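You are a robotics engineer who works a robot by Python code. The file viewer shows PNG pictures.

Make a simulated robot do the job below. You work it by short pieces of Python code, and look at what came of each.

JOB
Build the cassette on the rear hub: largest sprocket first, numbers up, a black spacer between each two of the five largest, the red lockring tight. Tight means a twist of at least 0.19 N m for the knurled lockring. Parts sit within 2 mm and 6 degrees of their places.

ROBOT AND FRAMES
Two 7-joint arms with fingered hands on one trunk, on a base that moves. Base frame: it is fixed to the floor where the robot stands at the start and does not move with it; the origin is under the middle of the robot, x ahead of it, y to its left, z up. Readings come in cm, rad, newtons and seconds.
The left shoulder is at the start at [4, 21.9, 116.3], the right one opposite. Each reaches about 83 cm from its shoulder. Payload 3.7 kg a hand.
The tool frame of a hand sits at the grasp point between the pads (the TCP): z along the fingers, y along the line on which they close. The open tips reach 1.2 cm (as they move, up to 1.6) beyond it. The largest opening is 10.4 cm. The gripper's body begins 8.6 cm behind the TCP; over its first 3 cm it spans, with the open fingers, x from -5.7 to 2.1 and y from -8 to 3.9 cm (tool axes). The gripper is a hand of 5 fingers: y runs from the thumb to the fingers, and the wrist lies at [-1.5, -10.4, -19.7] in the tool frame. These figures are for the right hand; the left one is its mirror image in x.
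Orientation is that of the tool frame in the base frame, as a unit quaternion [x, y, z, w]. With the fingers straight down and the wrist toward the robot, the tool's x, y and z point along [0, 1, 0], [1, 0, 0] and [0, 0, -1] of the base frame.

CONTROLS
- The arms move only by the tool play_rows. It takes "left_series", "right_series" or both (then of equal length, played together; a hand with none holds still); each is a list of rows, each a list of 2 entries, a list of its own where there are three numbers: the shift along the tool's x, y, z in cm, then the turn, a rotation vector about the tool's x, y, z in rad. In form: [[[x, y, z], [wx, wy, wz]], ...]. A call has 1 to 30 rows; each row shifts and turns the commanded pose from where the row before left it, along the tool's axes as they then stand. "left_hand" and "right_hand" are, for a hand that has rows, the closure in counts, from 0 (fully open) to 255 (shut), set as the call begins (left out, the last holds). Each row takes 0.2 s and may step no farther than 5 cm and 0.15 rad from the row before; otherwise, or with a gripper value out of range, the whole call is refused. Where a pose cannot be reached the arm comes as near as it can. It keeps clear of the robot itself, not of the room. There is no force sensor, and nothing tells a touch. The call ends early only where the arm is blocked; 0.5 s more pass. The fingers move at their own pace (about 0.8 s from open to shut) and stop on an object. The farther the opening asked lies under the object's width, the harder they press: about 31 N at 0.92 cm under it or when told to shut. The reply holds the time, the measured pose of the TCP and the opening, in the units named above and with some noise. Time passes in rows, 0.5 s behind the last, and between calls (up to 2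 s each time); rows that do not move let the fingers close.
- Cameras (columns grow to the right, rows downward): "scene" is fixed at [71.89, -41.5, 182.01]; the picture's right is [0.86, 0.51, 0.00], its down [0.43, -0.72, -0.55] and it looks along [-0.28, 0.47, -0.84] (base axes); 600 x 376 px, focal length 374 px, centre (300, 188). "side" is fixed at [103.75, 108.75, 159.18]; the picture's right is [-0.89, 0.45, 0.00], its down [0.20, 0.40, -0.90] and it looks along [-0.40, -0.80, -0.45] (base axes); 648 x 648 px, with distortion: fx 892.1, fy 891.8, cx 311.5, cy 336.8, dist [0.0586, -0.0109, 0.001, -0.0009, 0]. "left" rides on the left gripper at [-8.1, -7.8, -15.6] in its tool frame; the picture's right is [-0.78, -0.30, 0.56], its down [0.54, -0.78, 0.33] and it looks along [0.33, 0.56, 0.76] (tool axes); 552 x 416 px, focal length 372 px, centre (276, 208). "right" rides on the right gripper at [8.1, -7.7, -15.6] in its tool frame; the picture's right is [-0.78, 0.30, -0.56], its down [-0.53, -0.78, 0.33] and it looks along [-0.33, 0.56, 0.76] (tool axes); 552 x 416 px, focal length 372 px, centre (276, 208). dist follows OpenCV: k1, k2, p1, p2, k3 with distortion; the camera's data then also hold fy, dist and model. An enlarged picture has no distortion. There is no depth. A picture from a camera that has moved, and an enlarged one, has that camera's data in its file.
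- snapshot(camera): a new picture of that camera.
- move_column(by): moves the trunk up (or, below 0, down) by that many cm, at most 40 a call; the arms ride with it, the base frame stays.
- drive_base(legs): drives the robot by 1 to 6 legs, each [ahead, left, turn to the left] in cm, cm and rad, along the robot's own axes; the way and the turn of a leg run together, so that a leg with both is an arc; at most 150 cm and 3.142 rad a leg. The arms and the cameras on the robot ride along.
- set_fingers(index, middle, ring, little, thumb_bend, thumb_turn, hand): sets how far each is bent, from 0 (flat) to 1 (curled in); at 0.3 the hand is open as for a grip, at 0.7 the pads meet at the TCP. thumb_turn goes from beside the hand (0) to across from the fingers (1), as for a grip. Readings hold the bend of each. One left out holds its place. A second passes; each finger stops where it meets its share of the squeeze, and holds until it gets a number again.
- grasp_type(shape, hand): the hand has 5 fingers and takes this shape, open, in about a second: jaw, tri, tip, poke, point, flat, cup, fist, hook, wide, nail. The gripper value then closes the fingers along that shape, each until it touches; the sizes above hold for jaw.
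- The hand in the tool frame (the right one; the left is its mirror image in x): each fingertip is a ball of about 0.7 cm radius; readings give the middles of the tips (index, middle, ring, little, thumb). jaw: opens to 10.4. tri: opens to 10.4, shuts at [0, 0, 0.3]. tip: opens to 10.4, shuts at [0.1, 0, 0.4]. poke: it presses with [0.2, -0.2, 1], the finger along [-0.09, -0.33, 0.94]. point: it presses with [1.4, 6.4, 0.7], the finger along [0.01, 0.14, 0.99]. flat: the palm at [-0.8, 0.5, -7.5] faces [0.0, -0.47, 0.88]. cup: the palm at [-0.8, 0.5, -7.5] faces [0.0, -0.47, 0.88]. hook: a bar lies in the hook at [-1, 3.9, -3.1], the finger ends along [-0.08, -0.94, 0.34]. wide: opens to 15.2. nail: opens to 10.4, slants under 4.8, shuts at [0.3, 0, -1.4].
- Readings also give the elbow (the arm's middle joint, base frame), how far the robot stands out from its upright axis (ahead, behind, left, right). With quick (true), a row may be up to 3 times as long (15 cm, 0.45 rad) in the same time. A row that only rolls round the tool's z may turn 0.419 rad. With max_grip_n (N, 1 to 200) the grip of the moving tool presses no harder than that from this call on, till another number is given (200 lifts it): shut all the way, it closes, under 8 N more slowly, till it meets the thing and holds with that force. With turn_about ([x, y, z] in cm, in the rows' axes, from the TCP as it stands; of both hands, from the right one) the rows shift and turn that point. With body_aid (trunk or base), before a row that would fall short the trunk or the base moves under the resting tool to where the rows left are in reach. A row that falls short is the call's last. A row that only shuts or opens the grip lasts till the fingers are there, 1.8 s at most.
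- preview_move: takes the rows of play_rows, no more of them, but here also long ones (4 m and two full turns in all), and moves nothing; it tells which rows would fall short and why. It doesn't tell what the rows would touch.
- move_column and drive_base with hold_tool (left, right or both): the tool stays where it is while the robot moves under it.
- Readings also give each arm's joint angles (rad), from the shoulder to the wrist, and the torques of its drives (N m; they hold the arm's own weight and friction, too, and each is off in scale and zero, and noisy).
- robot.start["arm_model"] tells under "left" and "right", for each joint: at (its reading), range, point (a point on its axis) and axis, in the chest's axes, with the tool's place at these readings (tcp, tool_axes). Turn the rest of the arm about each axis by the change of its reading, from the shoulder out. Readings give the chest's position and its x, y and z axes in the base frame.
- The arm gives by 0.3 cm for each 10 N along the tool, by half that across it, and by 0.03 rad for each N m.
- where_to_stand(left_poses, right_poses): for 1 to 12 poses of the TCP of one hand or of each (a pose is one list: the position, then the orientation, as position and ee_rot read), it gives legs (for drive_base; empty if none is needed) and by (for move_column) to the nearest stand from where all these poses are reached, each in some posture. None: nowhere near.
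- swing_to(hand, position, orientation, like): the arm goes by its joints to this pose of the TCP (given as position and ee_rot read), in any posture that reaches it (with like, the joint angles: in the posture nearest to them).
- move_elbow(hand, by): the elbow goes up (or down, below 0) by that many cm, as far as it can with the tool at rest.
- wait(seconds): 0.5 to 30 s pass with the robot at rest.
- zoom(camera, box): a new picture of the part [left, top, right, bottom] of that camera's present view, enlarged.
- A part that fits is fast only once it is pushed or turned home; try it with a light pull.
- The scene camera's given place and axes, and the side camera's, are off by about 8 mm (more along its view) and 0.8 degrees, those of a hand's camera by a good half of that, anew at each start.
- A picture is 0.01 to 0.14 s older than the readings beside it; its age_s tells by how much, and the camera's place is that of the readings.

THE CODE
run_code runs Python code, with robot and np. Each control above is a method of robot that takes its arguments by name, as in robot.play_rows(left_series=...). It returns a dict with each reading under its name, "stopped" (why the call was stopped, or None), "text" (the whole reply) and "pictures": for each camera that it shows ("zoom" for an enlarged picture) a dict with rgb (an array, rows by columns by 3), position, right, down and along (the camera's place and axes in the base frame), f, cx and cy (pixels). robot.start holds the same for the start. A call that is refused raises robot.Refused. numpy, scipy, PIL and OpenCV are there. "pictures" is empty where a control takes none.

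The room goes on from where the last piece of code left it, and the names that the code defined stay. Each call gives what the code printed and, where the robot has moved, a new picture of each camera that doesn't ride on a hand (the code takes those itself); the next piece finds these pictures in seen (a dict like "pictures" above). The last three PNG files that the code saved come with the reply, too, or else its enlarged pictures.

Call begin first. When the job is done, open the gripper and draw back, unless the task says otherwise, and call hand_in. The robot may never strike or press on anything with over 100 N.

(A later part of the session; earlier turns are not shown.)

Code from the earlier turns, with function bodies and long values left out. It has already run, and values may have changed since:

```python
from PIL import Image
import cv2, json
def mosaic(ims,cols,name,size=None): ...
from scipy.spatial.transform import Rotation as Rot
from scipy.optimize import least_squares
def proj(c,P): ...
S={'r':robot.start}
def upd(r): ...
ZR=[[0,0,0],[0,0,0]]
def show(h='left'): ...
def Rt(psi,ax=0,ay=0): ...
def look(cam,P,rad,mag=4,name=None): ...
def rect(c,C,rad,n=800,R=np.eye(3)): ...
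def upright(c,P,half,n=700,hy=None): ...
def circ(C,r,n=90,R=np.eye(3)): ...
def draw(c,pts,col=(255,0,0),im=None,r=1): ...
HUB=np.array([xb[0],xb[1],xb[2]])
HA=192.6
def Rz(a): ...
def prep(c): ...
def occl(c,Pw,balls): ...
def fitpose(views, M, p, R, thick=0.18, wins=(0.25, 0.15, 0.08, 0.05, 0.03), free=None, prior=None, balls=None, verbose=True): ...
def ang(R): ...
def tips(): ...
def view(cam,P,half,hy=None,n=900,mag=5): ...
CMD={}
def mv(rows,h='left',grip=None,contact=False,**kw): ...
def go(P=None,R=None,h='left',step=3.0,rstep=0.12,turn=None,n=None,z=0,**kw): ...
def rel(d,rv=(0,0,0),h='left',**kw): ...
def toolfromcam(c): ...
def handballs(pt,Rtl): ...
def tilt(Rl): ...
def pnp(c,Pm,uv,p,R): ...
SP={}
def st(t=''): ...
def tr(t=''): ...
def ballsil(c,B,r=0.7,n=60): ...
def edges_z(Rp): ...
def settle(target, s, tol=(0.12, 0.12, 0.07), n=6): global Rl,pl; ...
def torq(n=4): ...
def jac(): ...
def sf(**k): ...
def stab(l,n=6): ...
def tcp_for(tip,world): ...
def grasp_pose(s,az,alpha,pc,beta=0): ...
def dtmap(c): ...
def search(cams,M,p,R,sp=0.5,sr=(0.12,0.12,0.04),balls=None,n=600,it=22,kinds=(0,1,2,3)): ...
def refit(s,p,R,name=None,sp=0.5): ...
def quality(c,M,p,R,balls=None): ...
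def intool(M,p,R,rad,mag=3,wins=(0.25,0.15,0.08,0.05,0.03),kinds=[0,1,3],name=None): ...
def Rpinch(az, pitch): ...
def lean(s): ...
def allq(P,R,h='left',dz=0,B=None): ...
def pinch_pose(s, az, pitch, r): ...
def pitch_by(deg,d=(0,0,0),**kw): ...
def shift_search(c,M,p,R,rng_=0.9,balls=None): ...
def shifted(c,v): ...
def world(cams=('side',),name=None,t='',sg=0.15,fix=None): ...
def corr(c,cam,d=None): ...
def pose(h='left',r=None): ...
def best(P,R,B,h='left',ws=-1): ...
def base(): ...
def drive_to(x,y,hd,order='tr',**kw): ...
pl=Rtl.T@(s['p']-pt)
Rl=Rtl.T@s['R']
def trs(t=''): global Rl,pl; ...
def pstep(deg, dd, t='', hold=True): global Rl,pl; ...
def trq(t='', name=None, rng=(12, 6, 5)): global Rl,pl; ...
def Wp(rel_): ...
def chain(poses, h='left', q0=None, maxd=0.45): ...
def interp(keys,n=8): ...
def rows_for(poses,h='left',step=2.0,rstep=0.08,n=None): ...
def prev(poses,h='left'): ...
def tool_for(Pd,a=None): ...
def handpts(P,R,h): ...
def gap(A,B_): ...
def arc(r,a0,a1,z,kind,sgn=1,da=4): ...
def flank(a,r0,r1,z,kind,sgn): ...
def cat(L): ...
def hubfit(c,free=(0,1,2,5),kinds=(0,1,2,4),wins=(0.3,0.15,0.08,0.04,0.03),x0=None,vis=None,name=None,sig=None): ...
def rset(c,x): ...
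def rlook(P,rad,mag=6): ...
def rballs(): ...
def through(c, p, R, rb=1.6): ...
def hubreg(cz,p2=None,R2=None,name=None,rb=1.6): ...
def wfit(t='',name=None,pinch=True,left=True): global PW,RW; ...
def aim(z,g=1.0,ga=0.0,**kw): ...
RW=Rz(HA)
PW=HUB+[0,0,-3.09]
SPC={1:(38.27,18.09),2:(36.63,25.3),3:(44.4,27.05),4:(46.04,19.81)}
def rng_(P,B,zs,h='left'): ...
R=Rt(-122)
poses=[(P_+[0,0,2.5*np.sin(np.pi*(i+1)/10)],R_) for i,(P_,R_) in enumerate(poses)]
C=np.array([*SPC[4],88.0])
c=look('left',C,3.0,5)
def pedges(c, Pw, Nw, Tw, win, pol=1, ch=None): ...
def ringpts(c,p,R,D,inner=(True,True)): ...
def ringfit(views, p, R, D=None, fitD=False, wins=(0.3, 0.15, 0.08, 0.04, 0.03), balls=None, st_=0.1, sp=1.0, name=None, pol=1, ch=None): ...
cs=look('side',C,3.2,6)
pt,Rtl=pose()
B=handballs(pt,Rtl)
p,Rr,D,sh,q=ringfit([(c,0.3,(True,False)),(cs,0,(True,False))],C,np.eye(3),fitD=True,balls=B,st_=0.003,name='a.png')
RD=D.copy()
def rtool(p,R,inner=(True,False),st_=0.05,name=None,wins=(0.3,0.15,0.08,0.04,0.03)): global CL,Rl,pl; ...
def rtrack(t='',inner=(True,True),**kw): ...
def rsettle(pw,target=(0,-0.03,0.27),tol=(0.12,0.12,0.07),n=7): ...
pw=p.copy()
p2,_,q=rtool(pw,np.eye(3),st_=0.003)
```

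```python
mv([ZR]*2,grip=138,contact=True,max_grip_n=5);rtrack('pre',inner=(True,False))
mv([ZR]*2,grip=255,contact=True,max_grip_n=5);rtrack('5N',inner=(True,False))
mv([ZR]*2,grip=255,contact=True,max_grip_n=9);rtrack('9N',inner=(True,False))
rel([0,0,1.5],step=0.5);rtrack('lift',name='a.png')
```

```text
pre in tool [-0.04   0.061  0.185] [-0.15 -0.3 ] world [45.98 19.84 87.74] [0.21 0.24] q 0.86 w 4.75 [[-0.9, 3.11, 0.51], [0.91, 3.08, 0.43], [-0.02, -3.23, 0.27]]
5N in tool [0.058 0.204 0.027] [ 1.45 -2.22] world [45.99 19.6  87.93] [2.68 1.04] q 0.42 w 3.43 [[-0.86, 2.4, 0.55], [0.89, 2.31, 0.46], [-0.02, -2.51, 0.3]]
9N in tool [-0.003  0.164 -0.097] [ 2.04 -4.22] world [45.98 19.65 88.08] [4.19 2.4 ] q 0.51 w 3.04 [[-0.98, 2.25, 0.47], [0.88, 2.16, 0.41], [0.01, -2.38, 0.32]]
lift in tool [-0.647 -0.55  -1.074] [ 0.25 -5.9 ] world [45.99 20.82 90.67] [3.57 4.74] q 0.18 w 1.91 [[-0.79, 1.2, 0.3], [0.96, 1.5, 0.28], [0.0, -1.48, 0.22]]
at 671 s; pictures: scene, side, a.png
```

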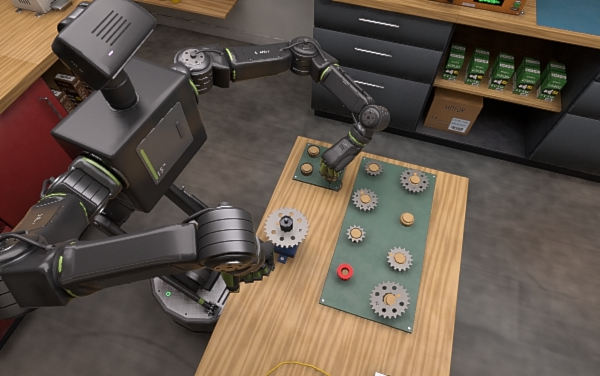

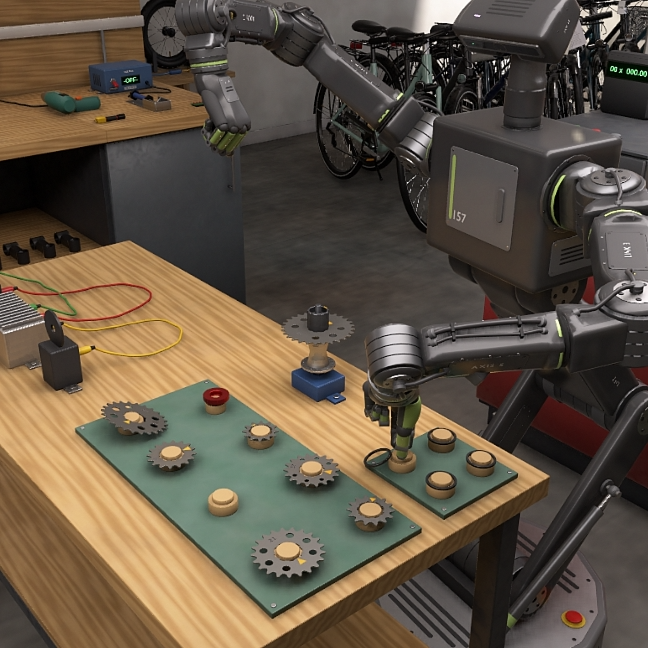

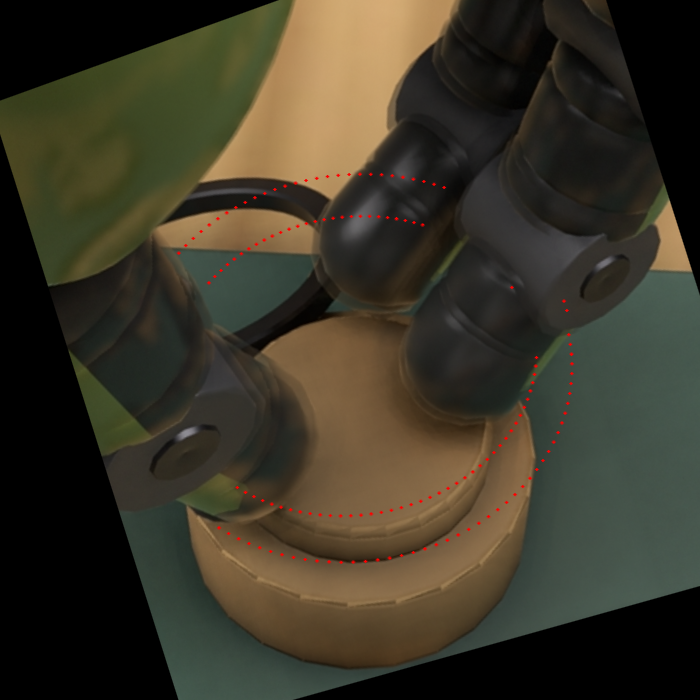

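```python
st()
rel([0,0,3.5],step=1,grip=115);st()
cs=look('side',(49,18,87),6,6);Image.fromarray(upright(cs,(49,18,87),5.5,1100,4)['rgb']).save('a.png')
c=look('left',(49.5,18,86.5),5,3);Image.fromarray(c['rgb']).save('b.png')
cc=look('scene',(49,18,87),7,6);Image.fromarray(rect(cc,(49,18,86.3),6,700)).save('c.png')
```

```text
w 1.91 p [46.16, 19.95, 89.22] tips [[-0.79, 1.2, 0.3], [0.96, 1.5, 0.28], [2.52, -0.54, -6.39], [0.0, -1.48, 0.22]] bend [0.67, 0.65, 1.0, 1.0, 0.62, 1.0]
 w 5.6 p [46.06, 19.88, 92.91] tips [[-0.89, 3.53, 0.46], [0.87, 3.48, 0.39], [2.48, -0.68, -5.48], [-0.05, -3.67, 0.3]] bend [0.48, 0.48, 0.95, 0.96, 0.49, 1.0]
at 673 s; pictures: scene, side, a.png, b.png, c.png
```

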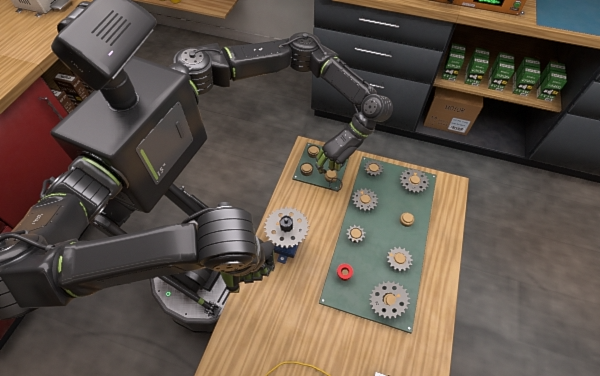

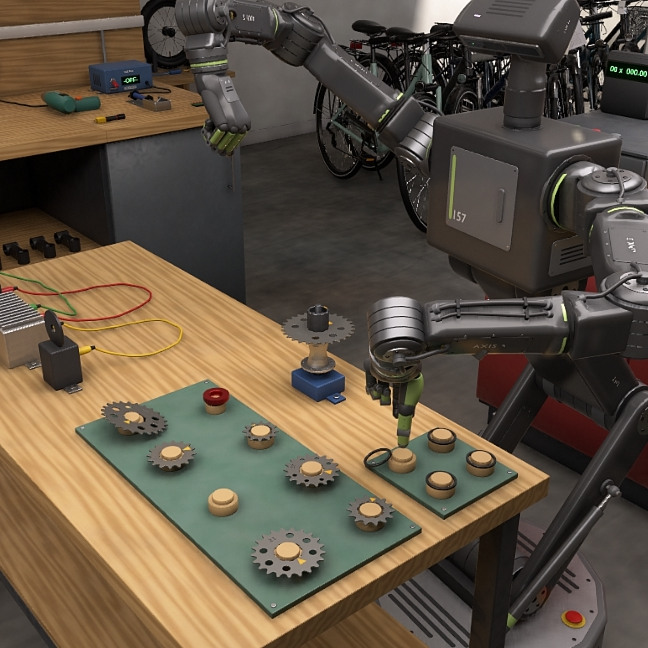

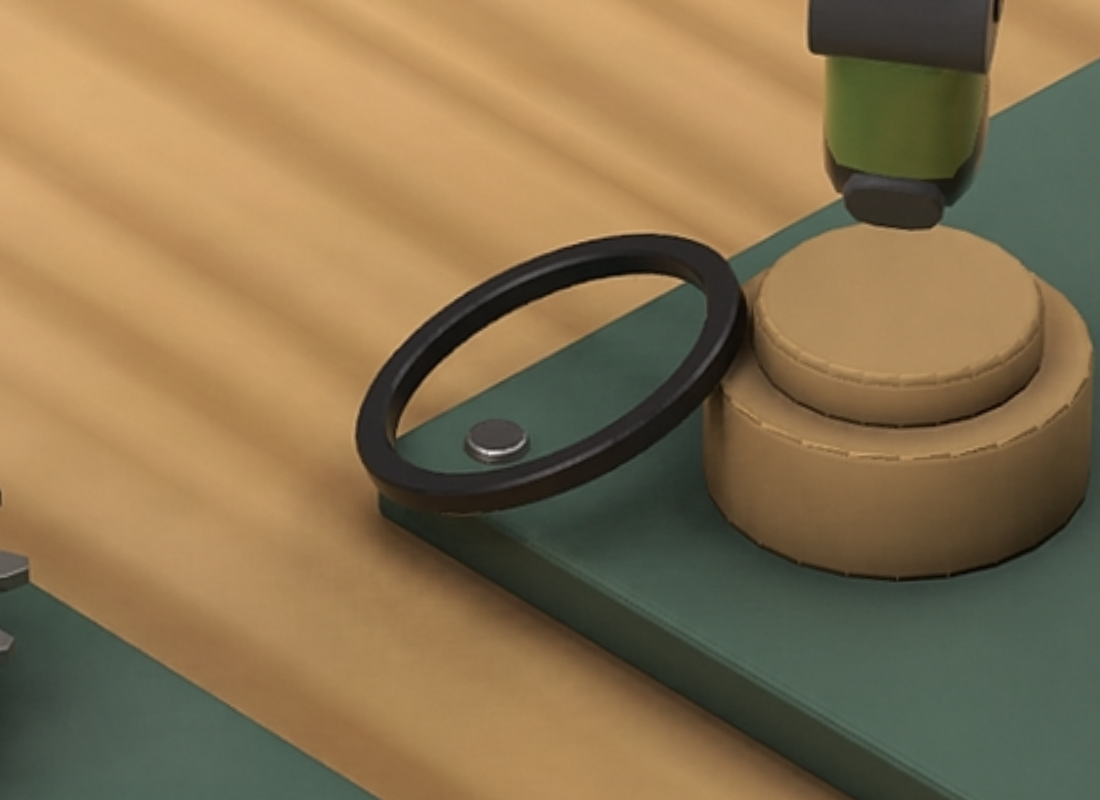

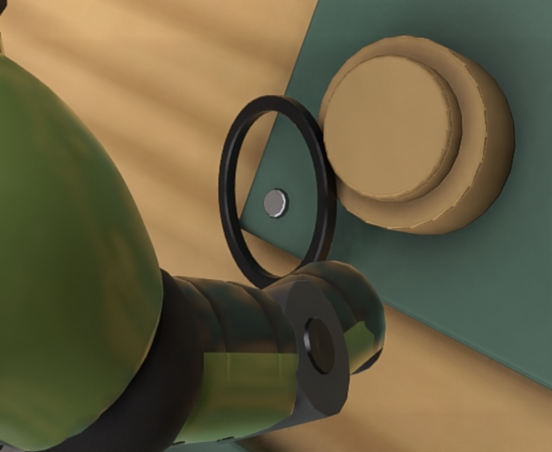

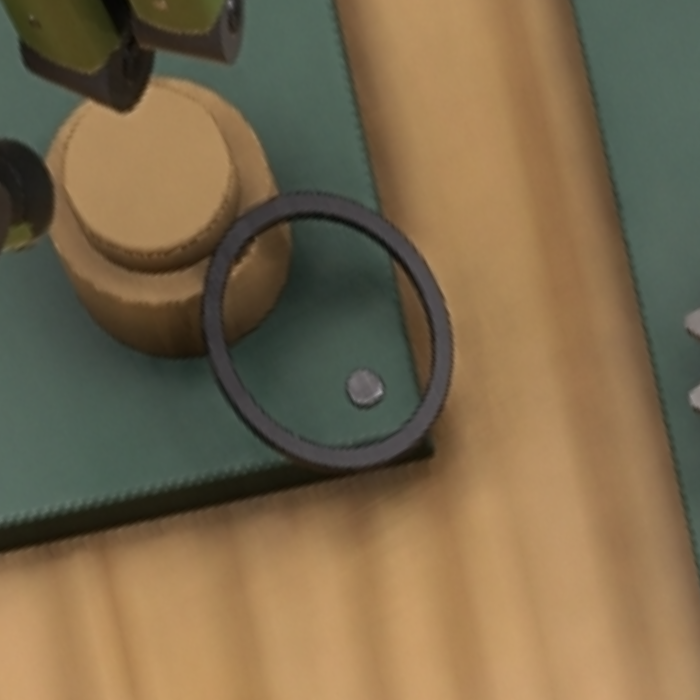

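```python
def ring_hover(k,psi=-122):
    global pw,R
    R=Rt(psi,-1.7);C=np.array([*SPC[k],87.9])
    go(C+[0,0,4.5],R,step=2.5,grip=118,max_grip_n=2)
    c=look('left',C,3.2,4);cs=look('side',C,3.2,6);B=handballs(*pose())
    pw,_,_,sh,q=ringfit([(c,0.3,(True,False)),(cs,0,(True,False))],C,np.eye(3),balls=B,st_=0.003);print(pw,sh[0].round(2),q)
    go(pw+[0,0,1.7],R,step=1.5);p2,_,q=rtool(pw,np.eye(3),st_=0.003);print(pl,q)
    rel(R@(pl-[0,-0.05,0.33]),step=0.5,contact=True,grip=135)
    rsettle(pw,target=(0,-0.05,0.33),tol=(0.1,0.1,0.055),n=9);st()
ring_hover(3)
mv([ZR]*2,grip=150,contact=True);rtrack('pre',inner=(True,False),name='a.png')
```

```text
[44.41005381 27.12757135 87.9328472 ] [ 0.02  0.03 -0.11] [0.96, 0.92]
[ 0.05535763 -0.20706524  1.61164289] 0.96
  settle [-0.108  0.049  0.418] 0.92
  settle [-0.053  0.021  0.389] 0.9
  settle [0.004 0.02  0.363] 0.91
 w 4.94 p [44.38, 27.15, 88.07] tips [[-0.89, 3.1, 0.35], [0.92, 3.22, 0.4], [2.48, -0.68, -5.48], [0.04, -3.08, 0.27]] bend [0.52, 0.51, 0.95, 0.96, 0.51, 1.0]
pre in tool [0.039 0.036 0.345] [-0.1   1.31] world [44.35 27.15 87.86] [0.35 0.31] q 0.92 w 4.37 [[-0.82, 2.67, 0.37], [0.9, 2.8, 0.37], [0.0, -2.88, 0.27]]
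at 679 s; pictures: scene, side, a.png
```

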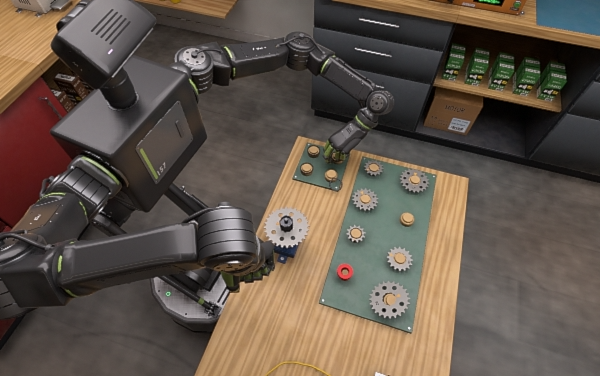

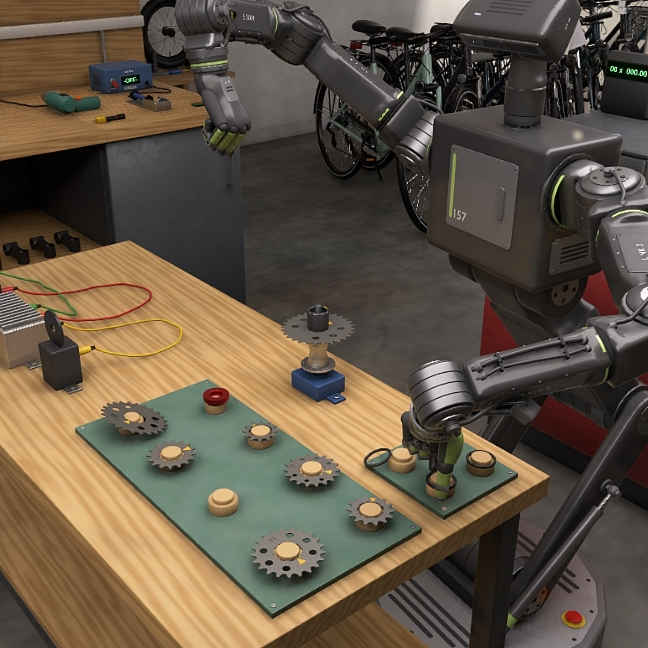

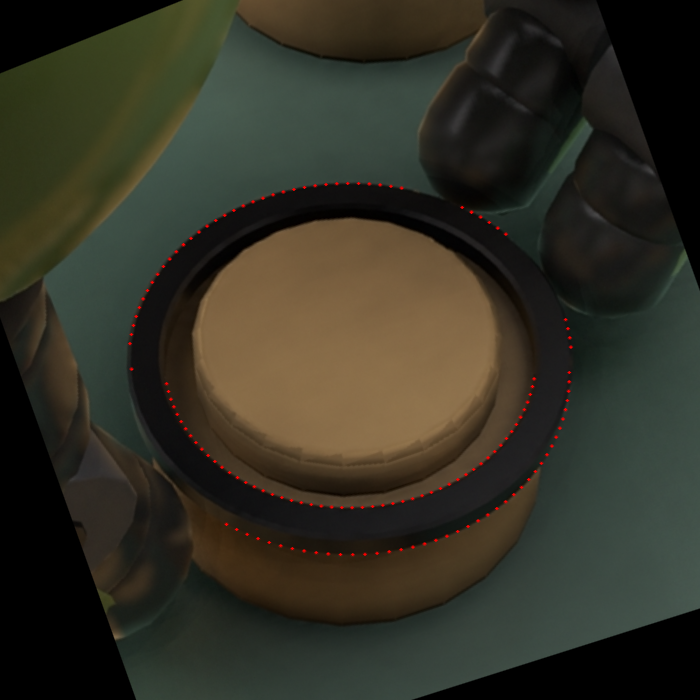

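```python
mv([ZR]*4,grip=162,contact=True,max_grip_n=2);rtrack('162',inner=(True,False))
upd(robot.wait(seconds=1));rtrack('wait',inner=(True,False),name='a.png')
```

```text
162 in tool [0.064 0.118 0.378] [-0.39  1.59] world [44.33 27.07 87.84] [-0.05  0.23] q 0.9 w 3.82 [[-0.9, 2.79, 0.43], [0.87, 2.71, 0.35], [-0.03, -2.65, 0.26]]
wait in tool [0.073 0.086 0.402] [-0.47  1.31] world [44.35 27.08 87.82] [0.03 0.51] q 0.89 w 3.78 [[-0.9, 2.79, 0.43], [0.87, 2.71, 0.35], [-0.08, -2.64, 0.26]]
at 682 s; pictures: scene, side, a.png
```

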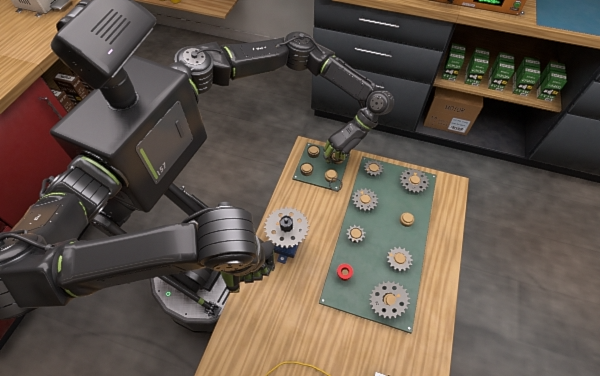

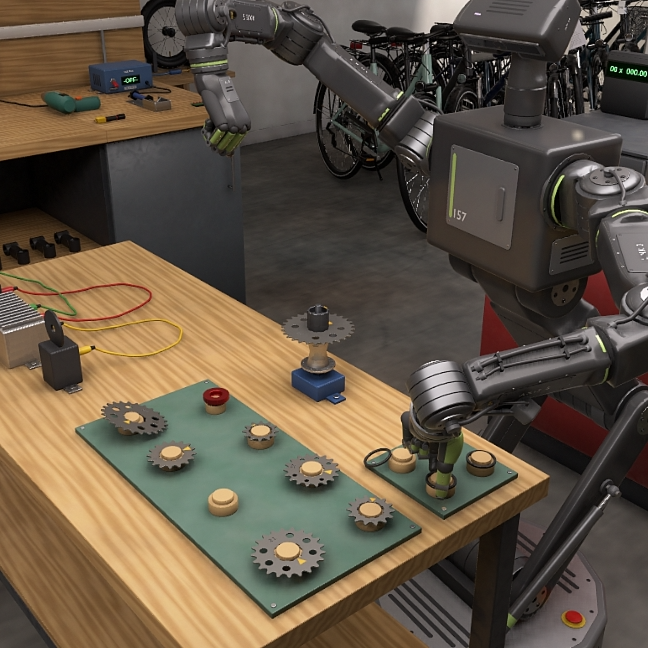

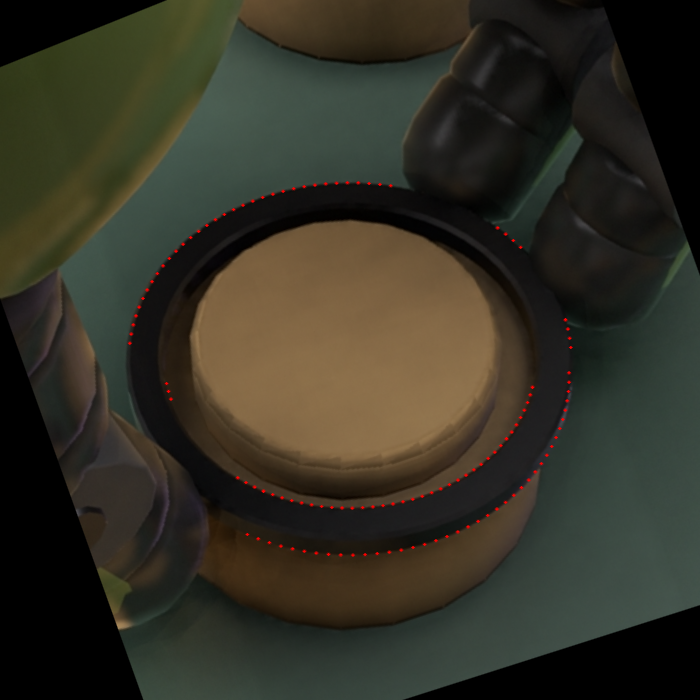

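```python
mv([ZR]*4,grip=171,contact=True,max_grip_n=2);rtrack('171',inner=(True,False))
upd(robot.wait(seconds=1));rtrack('wait',inner=(True,False))
rel([0,0,0.3],contact=True);rtrack('up',inner=(True,False),name='a.png')
```

```text
171 in tool [0.072 0.097 0.383] [-0.34  1.35] world [44.34 27.08 87.84] [0.13 0.41] q 0.93 w 3.78 [[-0.85, 2.72, 0.36], [0.87, 2.71, 0.35], [0.09, -2.62, 0.24]]
wait in tool [0.068 0.091 0.371] [-0.26  1.34] world [44.34 27.08 87.85] [0.2  0.38] q 0.92 w 3.78 [[-0.85, 2.72, 0.36], [0.87, 2.71, 0.35], [0.09, -2.62, 0.24]]
up in tool [0.03  0.022 0.332] [-0.99  0.12] world [44.48 27.06 88.09] [0.21 1.84] q 0.62 w 3.78 [[-0.85, 2.72, 0.36], [0.87, 2.71, 0.35], [0.09, -2.62, 0.24]]
at 684 s; pictures: scene, side, a.png
```

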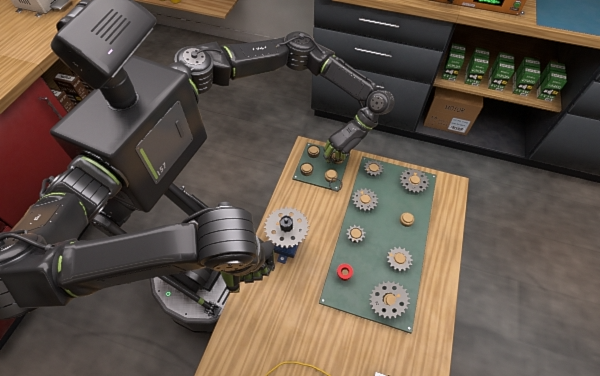

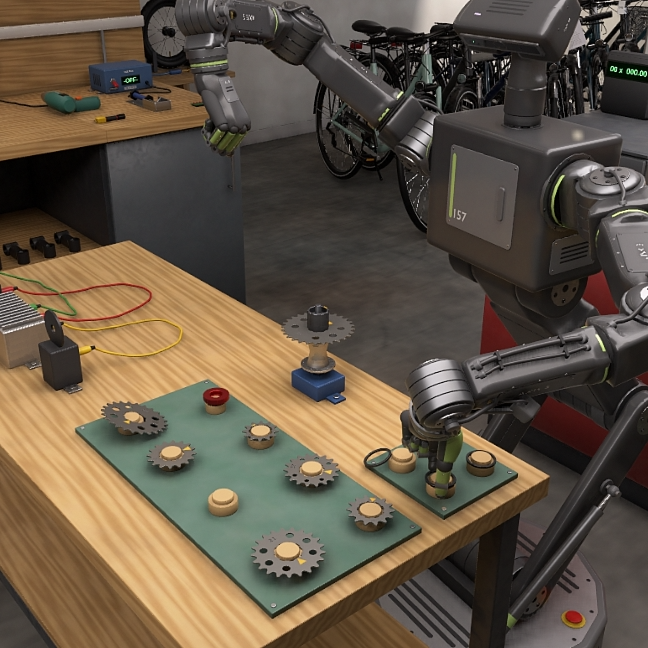

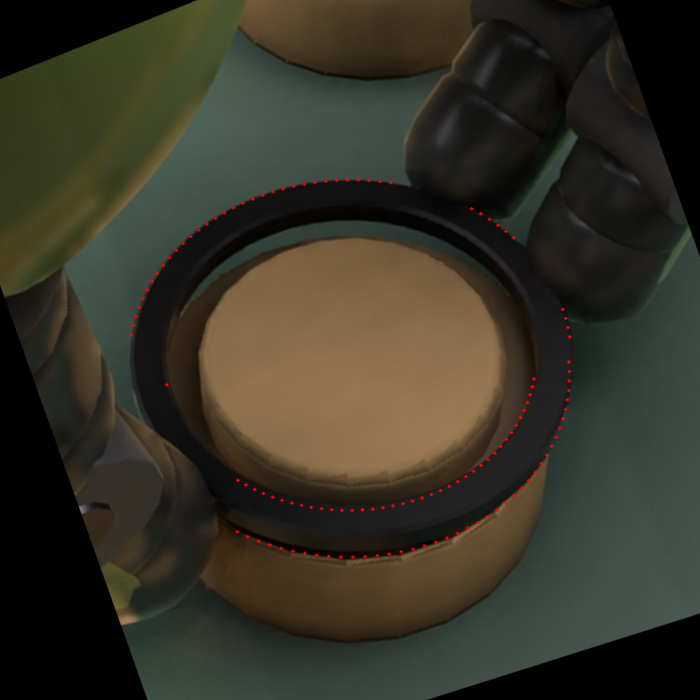

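```python
rel([0,0,1.5],step=0.5);rtrack('lift')
rel([0,0,14],step=2);rtrack('high')
prev([(np.array([HUB[0],HUB[1],103.5]),R),(np.array([HUB[0],HUB[1],97.5]),R)])
go([HUB[0],HUB[1],103.5],R,step=2);show()
go([HUB[0],HUB[1],101.6],R,step=1);p_,R_=rtrack('hub',name='a.png')
Image.fromarray(view('side',HUB,6.5,5,1100,6)['rgb']).save('b.png')
```

```text
lift in tool [0.046 0.069 0.334] [-0.99  1.44] world [44.23 26.99 89.71] [-0.51  0.75] q 0.95 w 3.78 [[-0.85, 2.72, 0.36], [0.87, 2.71, 0.35], [0.09, -2.62, 0.24]]
high in tool [0.075 0.061 0.312] [0.4  1.26] world [ 44.45  27.31 103.95] [0.75 0.09] q 0.86 w 3.83 [[-0.83, 2.75, 0.41], [0.87, 2.71, 0.35], [0.09, -2.62, 0.24]]
every row is in reach
left fingertips at the last pose, as now bent (base frame): [[44.1, -8.0, 96.8], [45.7, -9.0, 96.8], [48.9, -6.8, 103.0], [50.0, -7.3, 103.6], [47.7, -4.0, 96.7]]
left p [ 46.32  -6.07 103.61] yaw -122.05 z [-0.0129 -0.0233 -0.9996] w 3.93 q [ 1.61  0.38 -1.4   1.44  2.19 -1.47 -1.14] elb [ 35.  25. 117.]
hub in tool [0.037 0.015 0.241] [-0.13  1.41] world [ 46.18  -6.21 101.25] [-0.05  0.26] q 0.84 w 3.93 [[-0.92, 2.56, 0.41], [0.98, 2.72, 0.27], [0.09, -2.62, 0.24]]
at 693 s; pictures: scene, side, a.png, b.png
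```

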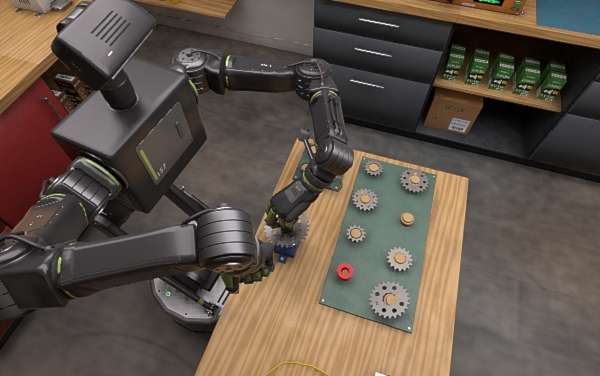

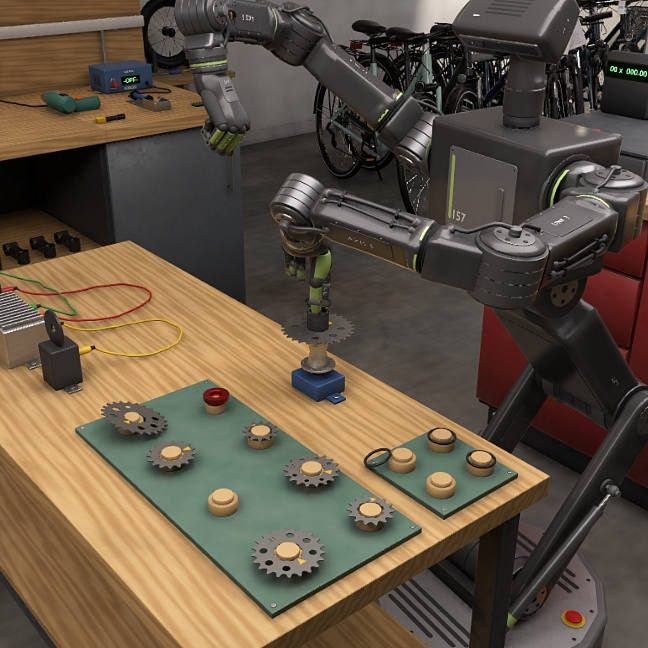

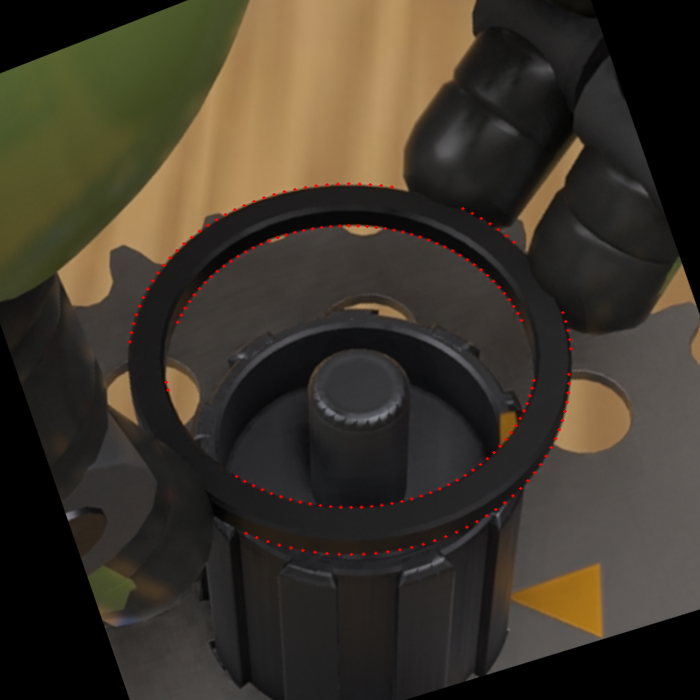

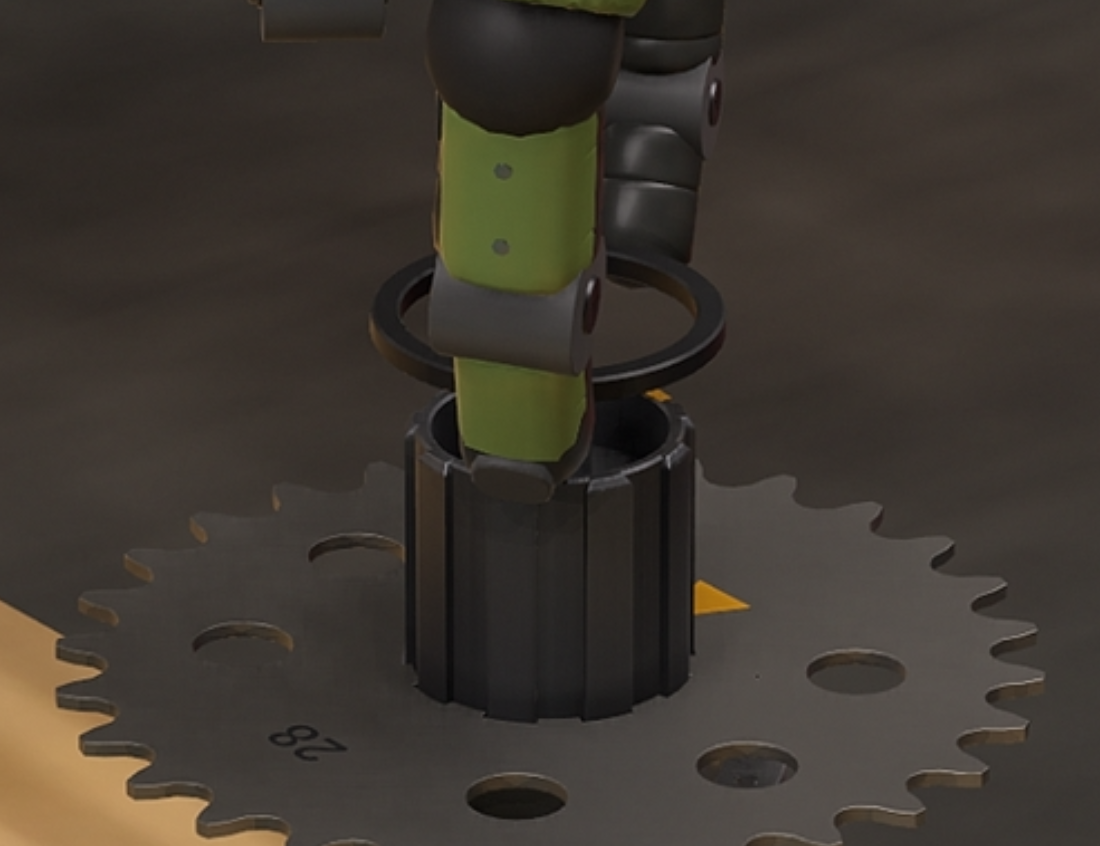

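```python
TOP=dict(N=28,p=HUB+[0.033,0.012,-3.096],R=Rz(HA))
def lreg(c,extra=(),name=None):
    t=SP[TOP['N']];pt,Rtl=toolfromcam(c);B=handballs(pt,Rtl)+[(HUB+[0,0,-z],1.9) for z in np.arange(0.3,HUB[2]-TOP['p'][2]-1.2,0.5)]+[(HUB+[0,0,-0.3],1.8)]+list(extra)
    M=t['M'];k=np.hypot(M[0][:,0],M[0][:,1])>2.0;M=tuple(m[k] for m in M)
    v=shift_search(c,M,TOP['p'],TOP['R'],0.6,B)
    p2,R2,_=fitpose([(c,'top',[0,1,2,3],0)],M,TOP['p']+v,TOP['R'],wins=(0.1,0.06,0.04,0.03),balls=B,prior=np.array([1,1,1,0.003,0.003,0.02]),verbose=False)
    if name: Pw=p2+M[0]@R2.T;Image.fromarray(draw(c,Pw[occl(c,Pw,B)])).save(name)
    return TOP['p']-p2,quality(c,M,p2,R2,B),(ang(R2)-ang(TOP['R'])+180)%360-180
def hring(t='',name=None):
    global PW,RW,pl,Rl
    pt,Rtl=pose();p_=pt+Rtl@pl
    c=look('left',(p_+TOP['p'])/2,SP[TOP['N']]['Rp']+1.5,4);pt,Rtl=toolfromcam(c)
    low=p_[2]<HUB[2]+0.6
    inn=(False,False) if low else (True,True)
    B=handballs(pt,Rtl);p1,R1,_,_,q1=ringfit([(c,0,inn)],pt+Rtl@pl,Rtl@Rl,balls=B,st_=0.05,sp=0.3,wins=(0.2,0.1,0.05,0.03));pl,Rl=Rtl.T@(p1-pt),Rtl.T@R1
    v,q,da=lreg(c,[(x,0.3) for x in circ(p1-[0,0,0.13],1.92,40)])
    cs=look('side',p1+v,3.2,6);B=[(x+v,r) for x,r in B]
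    p2,R2,_,sh,q2=ringfit([(shifted(c,v),0.03,inn),(cs,0,inn)],p1+v,R1,balls=B,st_=0.03,sp=0.3,wins=(0.1,0.05,0.03),name=name)
    PW,RW=p2,R2
    print(t,'in tool',pl.round(2),tilt(Rl),'| left rel',(p1+v-HUB).round(3),'q',q1,'reg',v.round(2),'%.2f'%q,'| REL',(p2-HUB).round(3),tilt(R2),q2,sh[0].round(2),'w',S['r']['left_width'])
hring('a','a.png');hring('b')
```

```text
a in tool [0.04 0.02 0.24] [-0.16  1.39] | left rel [0.085 0.095 1.521] q [0.85] reg [0.15 0.15 0.02] 0.95 | REL [0.072 0.105 1.521] [-0.23  0.15] [0.83, 0.76] [ 0.01 -0.01  0.01] w 3.93
b in tool [0.04 0.02 0.25] [-0.17  1.39] | left rel [0.085 0.092 1.516] q [0.84] reg [0.15 0.14 0.02] 0.95 | REL [0.072 0.104 1.521] [-0.23  0.15] [0.83, 0.73] [ 0.01 -0.01  0.  ] w 3.93
at 693 s; pictures: a.png
```

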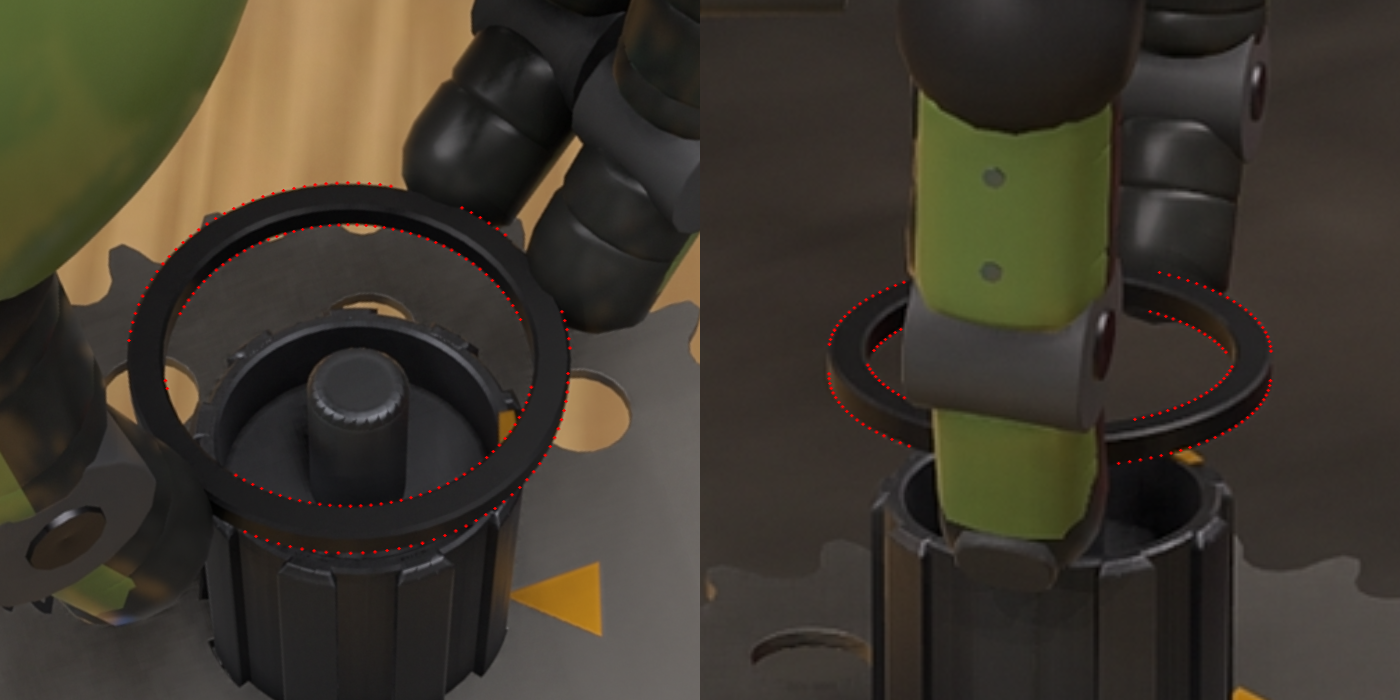

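```python
BIAS=np.array([0.025,0.025,0]);OFF=[]
def aim2(z,add=True,**kw):
    if add: OFF.append(PW-CMD['left'][0])
    m=np.mean(OFF[-5:],0);return go(HUB+BIAS+[0,0,z]-m,None,contact=True,**kw)
aim2(0.9,step=0.4);hring('0.9')
aim2(0.45,step=0.4);hring('0.45')
aim2(0.0,step=0.2);hring('0.0','a.png')
```

```text
0.9 in tool [0.04 0.02 0.24] [-0.11  1.38] | left rel [ 0.027 -0.043  0.976] q [0.88] reg [-0.04  0.04 -0.04] 0.96 | REL [ 0.024 -0.04   0.977] [-0.23  0.14] [0.88, 0.72] [ 0. -0.  0.] w 3.93
0.45 in tool [0.04 0.02 0.27] [0.07 1.15] | left rel [-0.004 -0.156  0.526] q [0.78] reg [-0.06  0.06  0.12] 0.93 | REL [-0.011 -0.152  0.534] [-0.25  0.02] [0.79, 0.62] [ 0. -0. -0.] w 3.93
0.0 in tool [0.03 0.01 0.24] [0.68 1.39] | left rel [ 0.019 -0.019 -0.053] q [0.82] reg [ 0.04 -0.    0.16] 0.89 | REL [ 0.01  -0.028 -0.062] [ 0.07 -0.31] [0.84, 0.62] [ 0.01 -0.   -0.  ] w 3.94
at 695 s; pictures: scene, side, a.png
```

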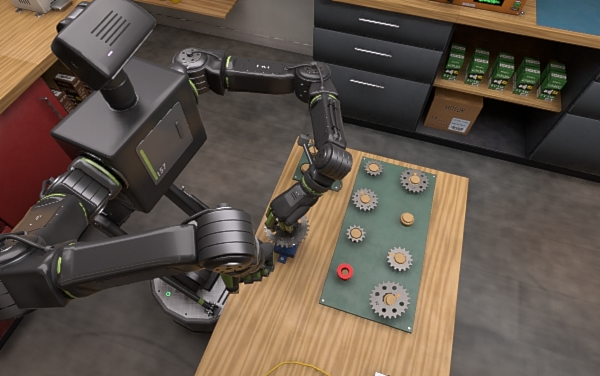

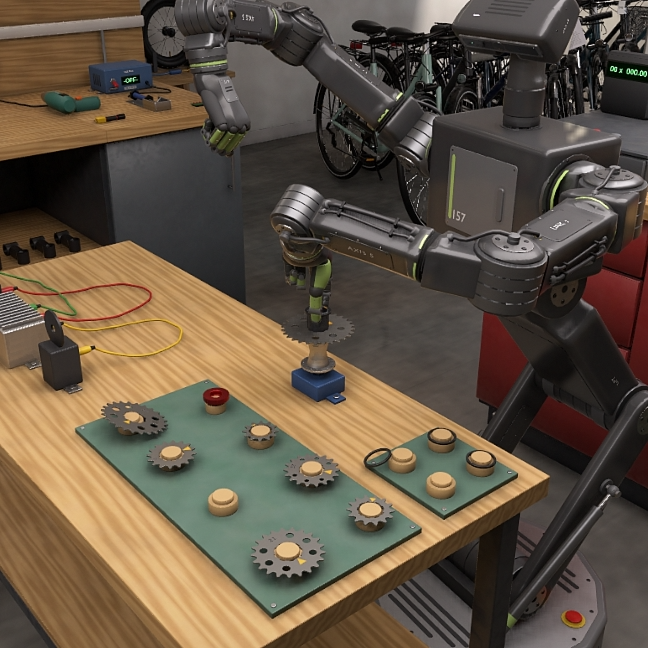

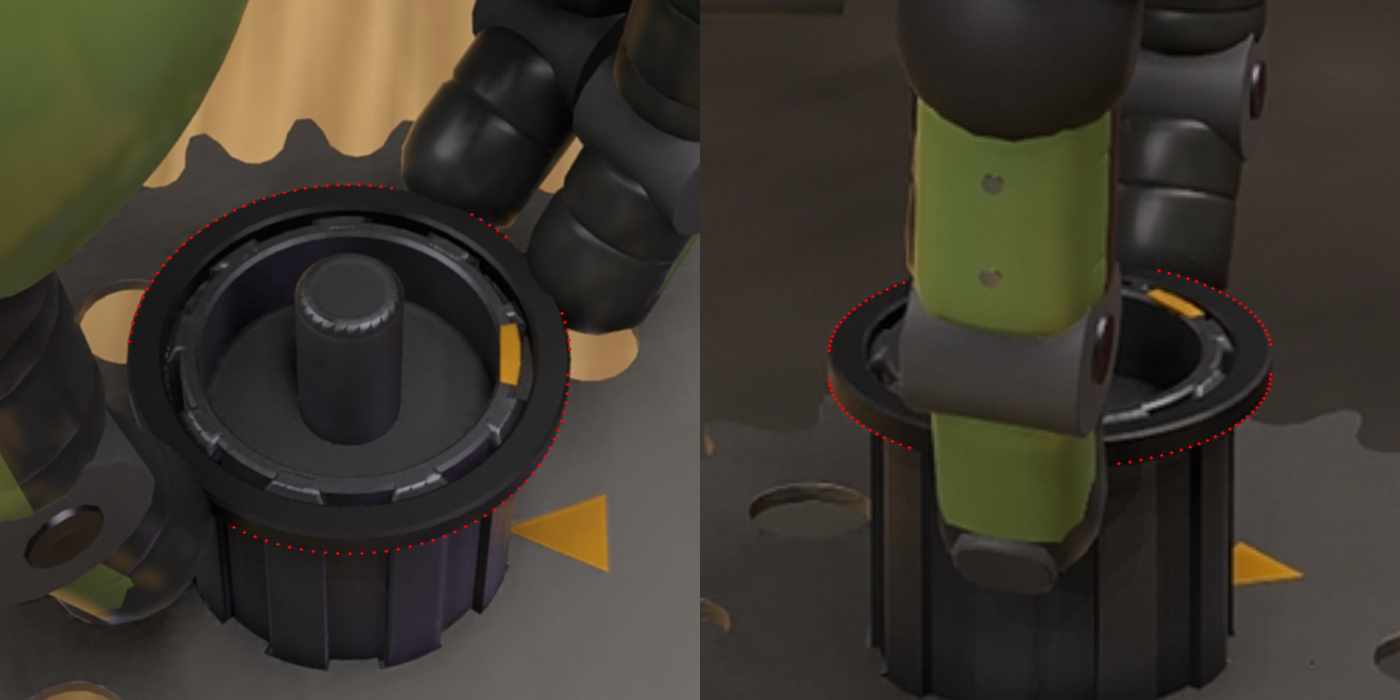

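```python
aim2(-0.7,step=0.25);hring('-0.7')
aim2(-1.4,add=False,step=0.25);hring('-1.4')
aim2(-1.95,add=False,step=0.25);hring('-1.95')
mv([ZR]*3,grip=125,contact=True)
rel([0,0,6],step=1.5)
def seated_ring(ztop,name='a.png'):
    p=HUB+[0.02,0.02,ztop];c=look('left',p,SP[TOP['N']]['Rp']+1.2,4);v,q,da=lreg(c);cs=look('side',p,3.4,6);B=handballs(*pose())+[(HUB+[0,0,-z],1.75) for z in np.arange(0.3,-ztop-1.0,0.4)]
    p2,R2,_,sh,q2=ringfit([(shifted(c,v),0.03,(False,False)),(cs,0,(False,False))],p,np.eye(3),balls=B,st_=0.03,sp=0.3,wins=(0.15,0.08,0.04,0.03),name=name);print('ring',(p2-HUB).round(3),tilt(R2),q2)
seated_ring(-3.096+0.29)
Image.fromarray(view('side',HUB+[0,0,-2],6.5,4,1200,6)['rgb']).save('b.png')
```

```text
-0.7 in tool [-0.01  0.03  0.2 ] [2.01 2.04] | left rel [ 0.036  0.051 -0.699] q [0.67] reg [0.22 0.15 0.12] 0.86 | REL [ 0.029  0.032 -0.737] [ 1.01 -1.18] [0.66, 0.62] [ 0.01 -0.01  0.  ] w 3.95
-1.4 in tool [-0.05  0.02  0.06] [0.26 1.32] | left rel [ 0.024  0.065 -1.241] q [0.31] reg [-0.05  0.01  0.09] 0.81 | REL [ 0.012  0.021 -1.246] [-2.66  0.98] [0.34, 0.5] [ 0.01 -0.01  0.  ] w 3.99
-1.95 in tool [0.02 0.03 0.22] [ 0.6  -0.83] | left rel [ 0.008  0.033 -1.989] q [0.48] reg [0.17 0.13 0.11] 0.80 | REL [-0.     0.039 -1.991] [1.08 0.54] [0.49, 0.55] [ 0.01 -0.   -0.  ] w 3.99
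ring [ 0.006 -0.005 -2.801] [0.07 0.13] [0.96, 0.94]
at 701 s; pictures: scene, side, a.png, b.png
```

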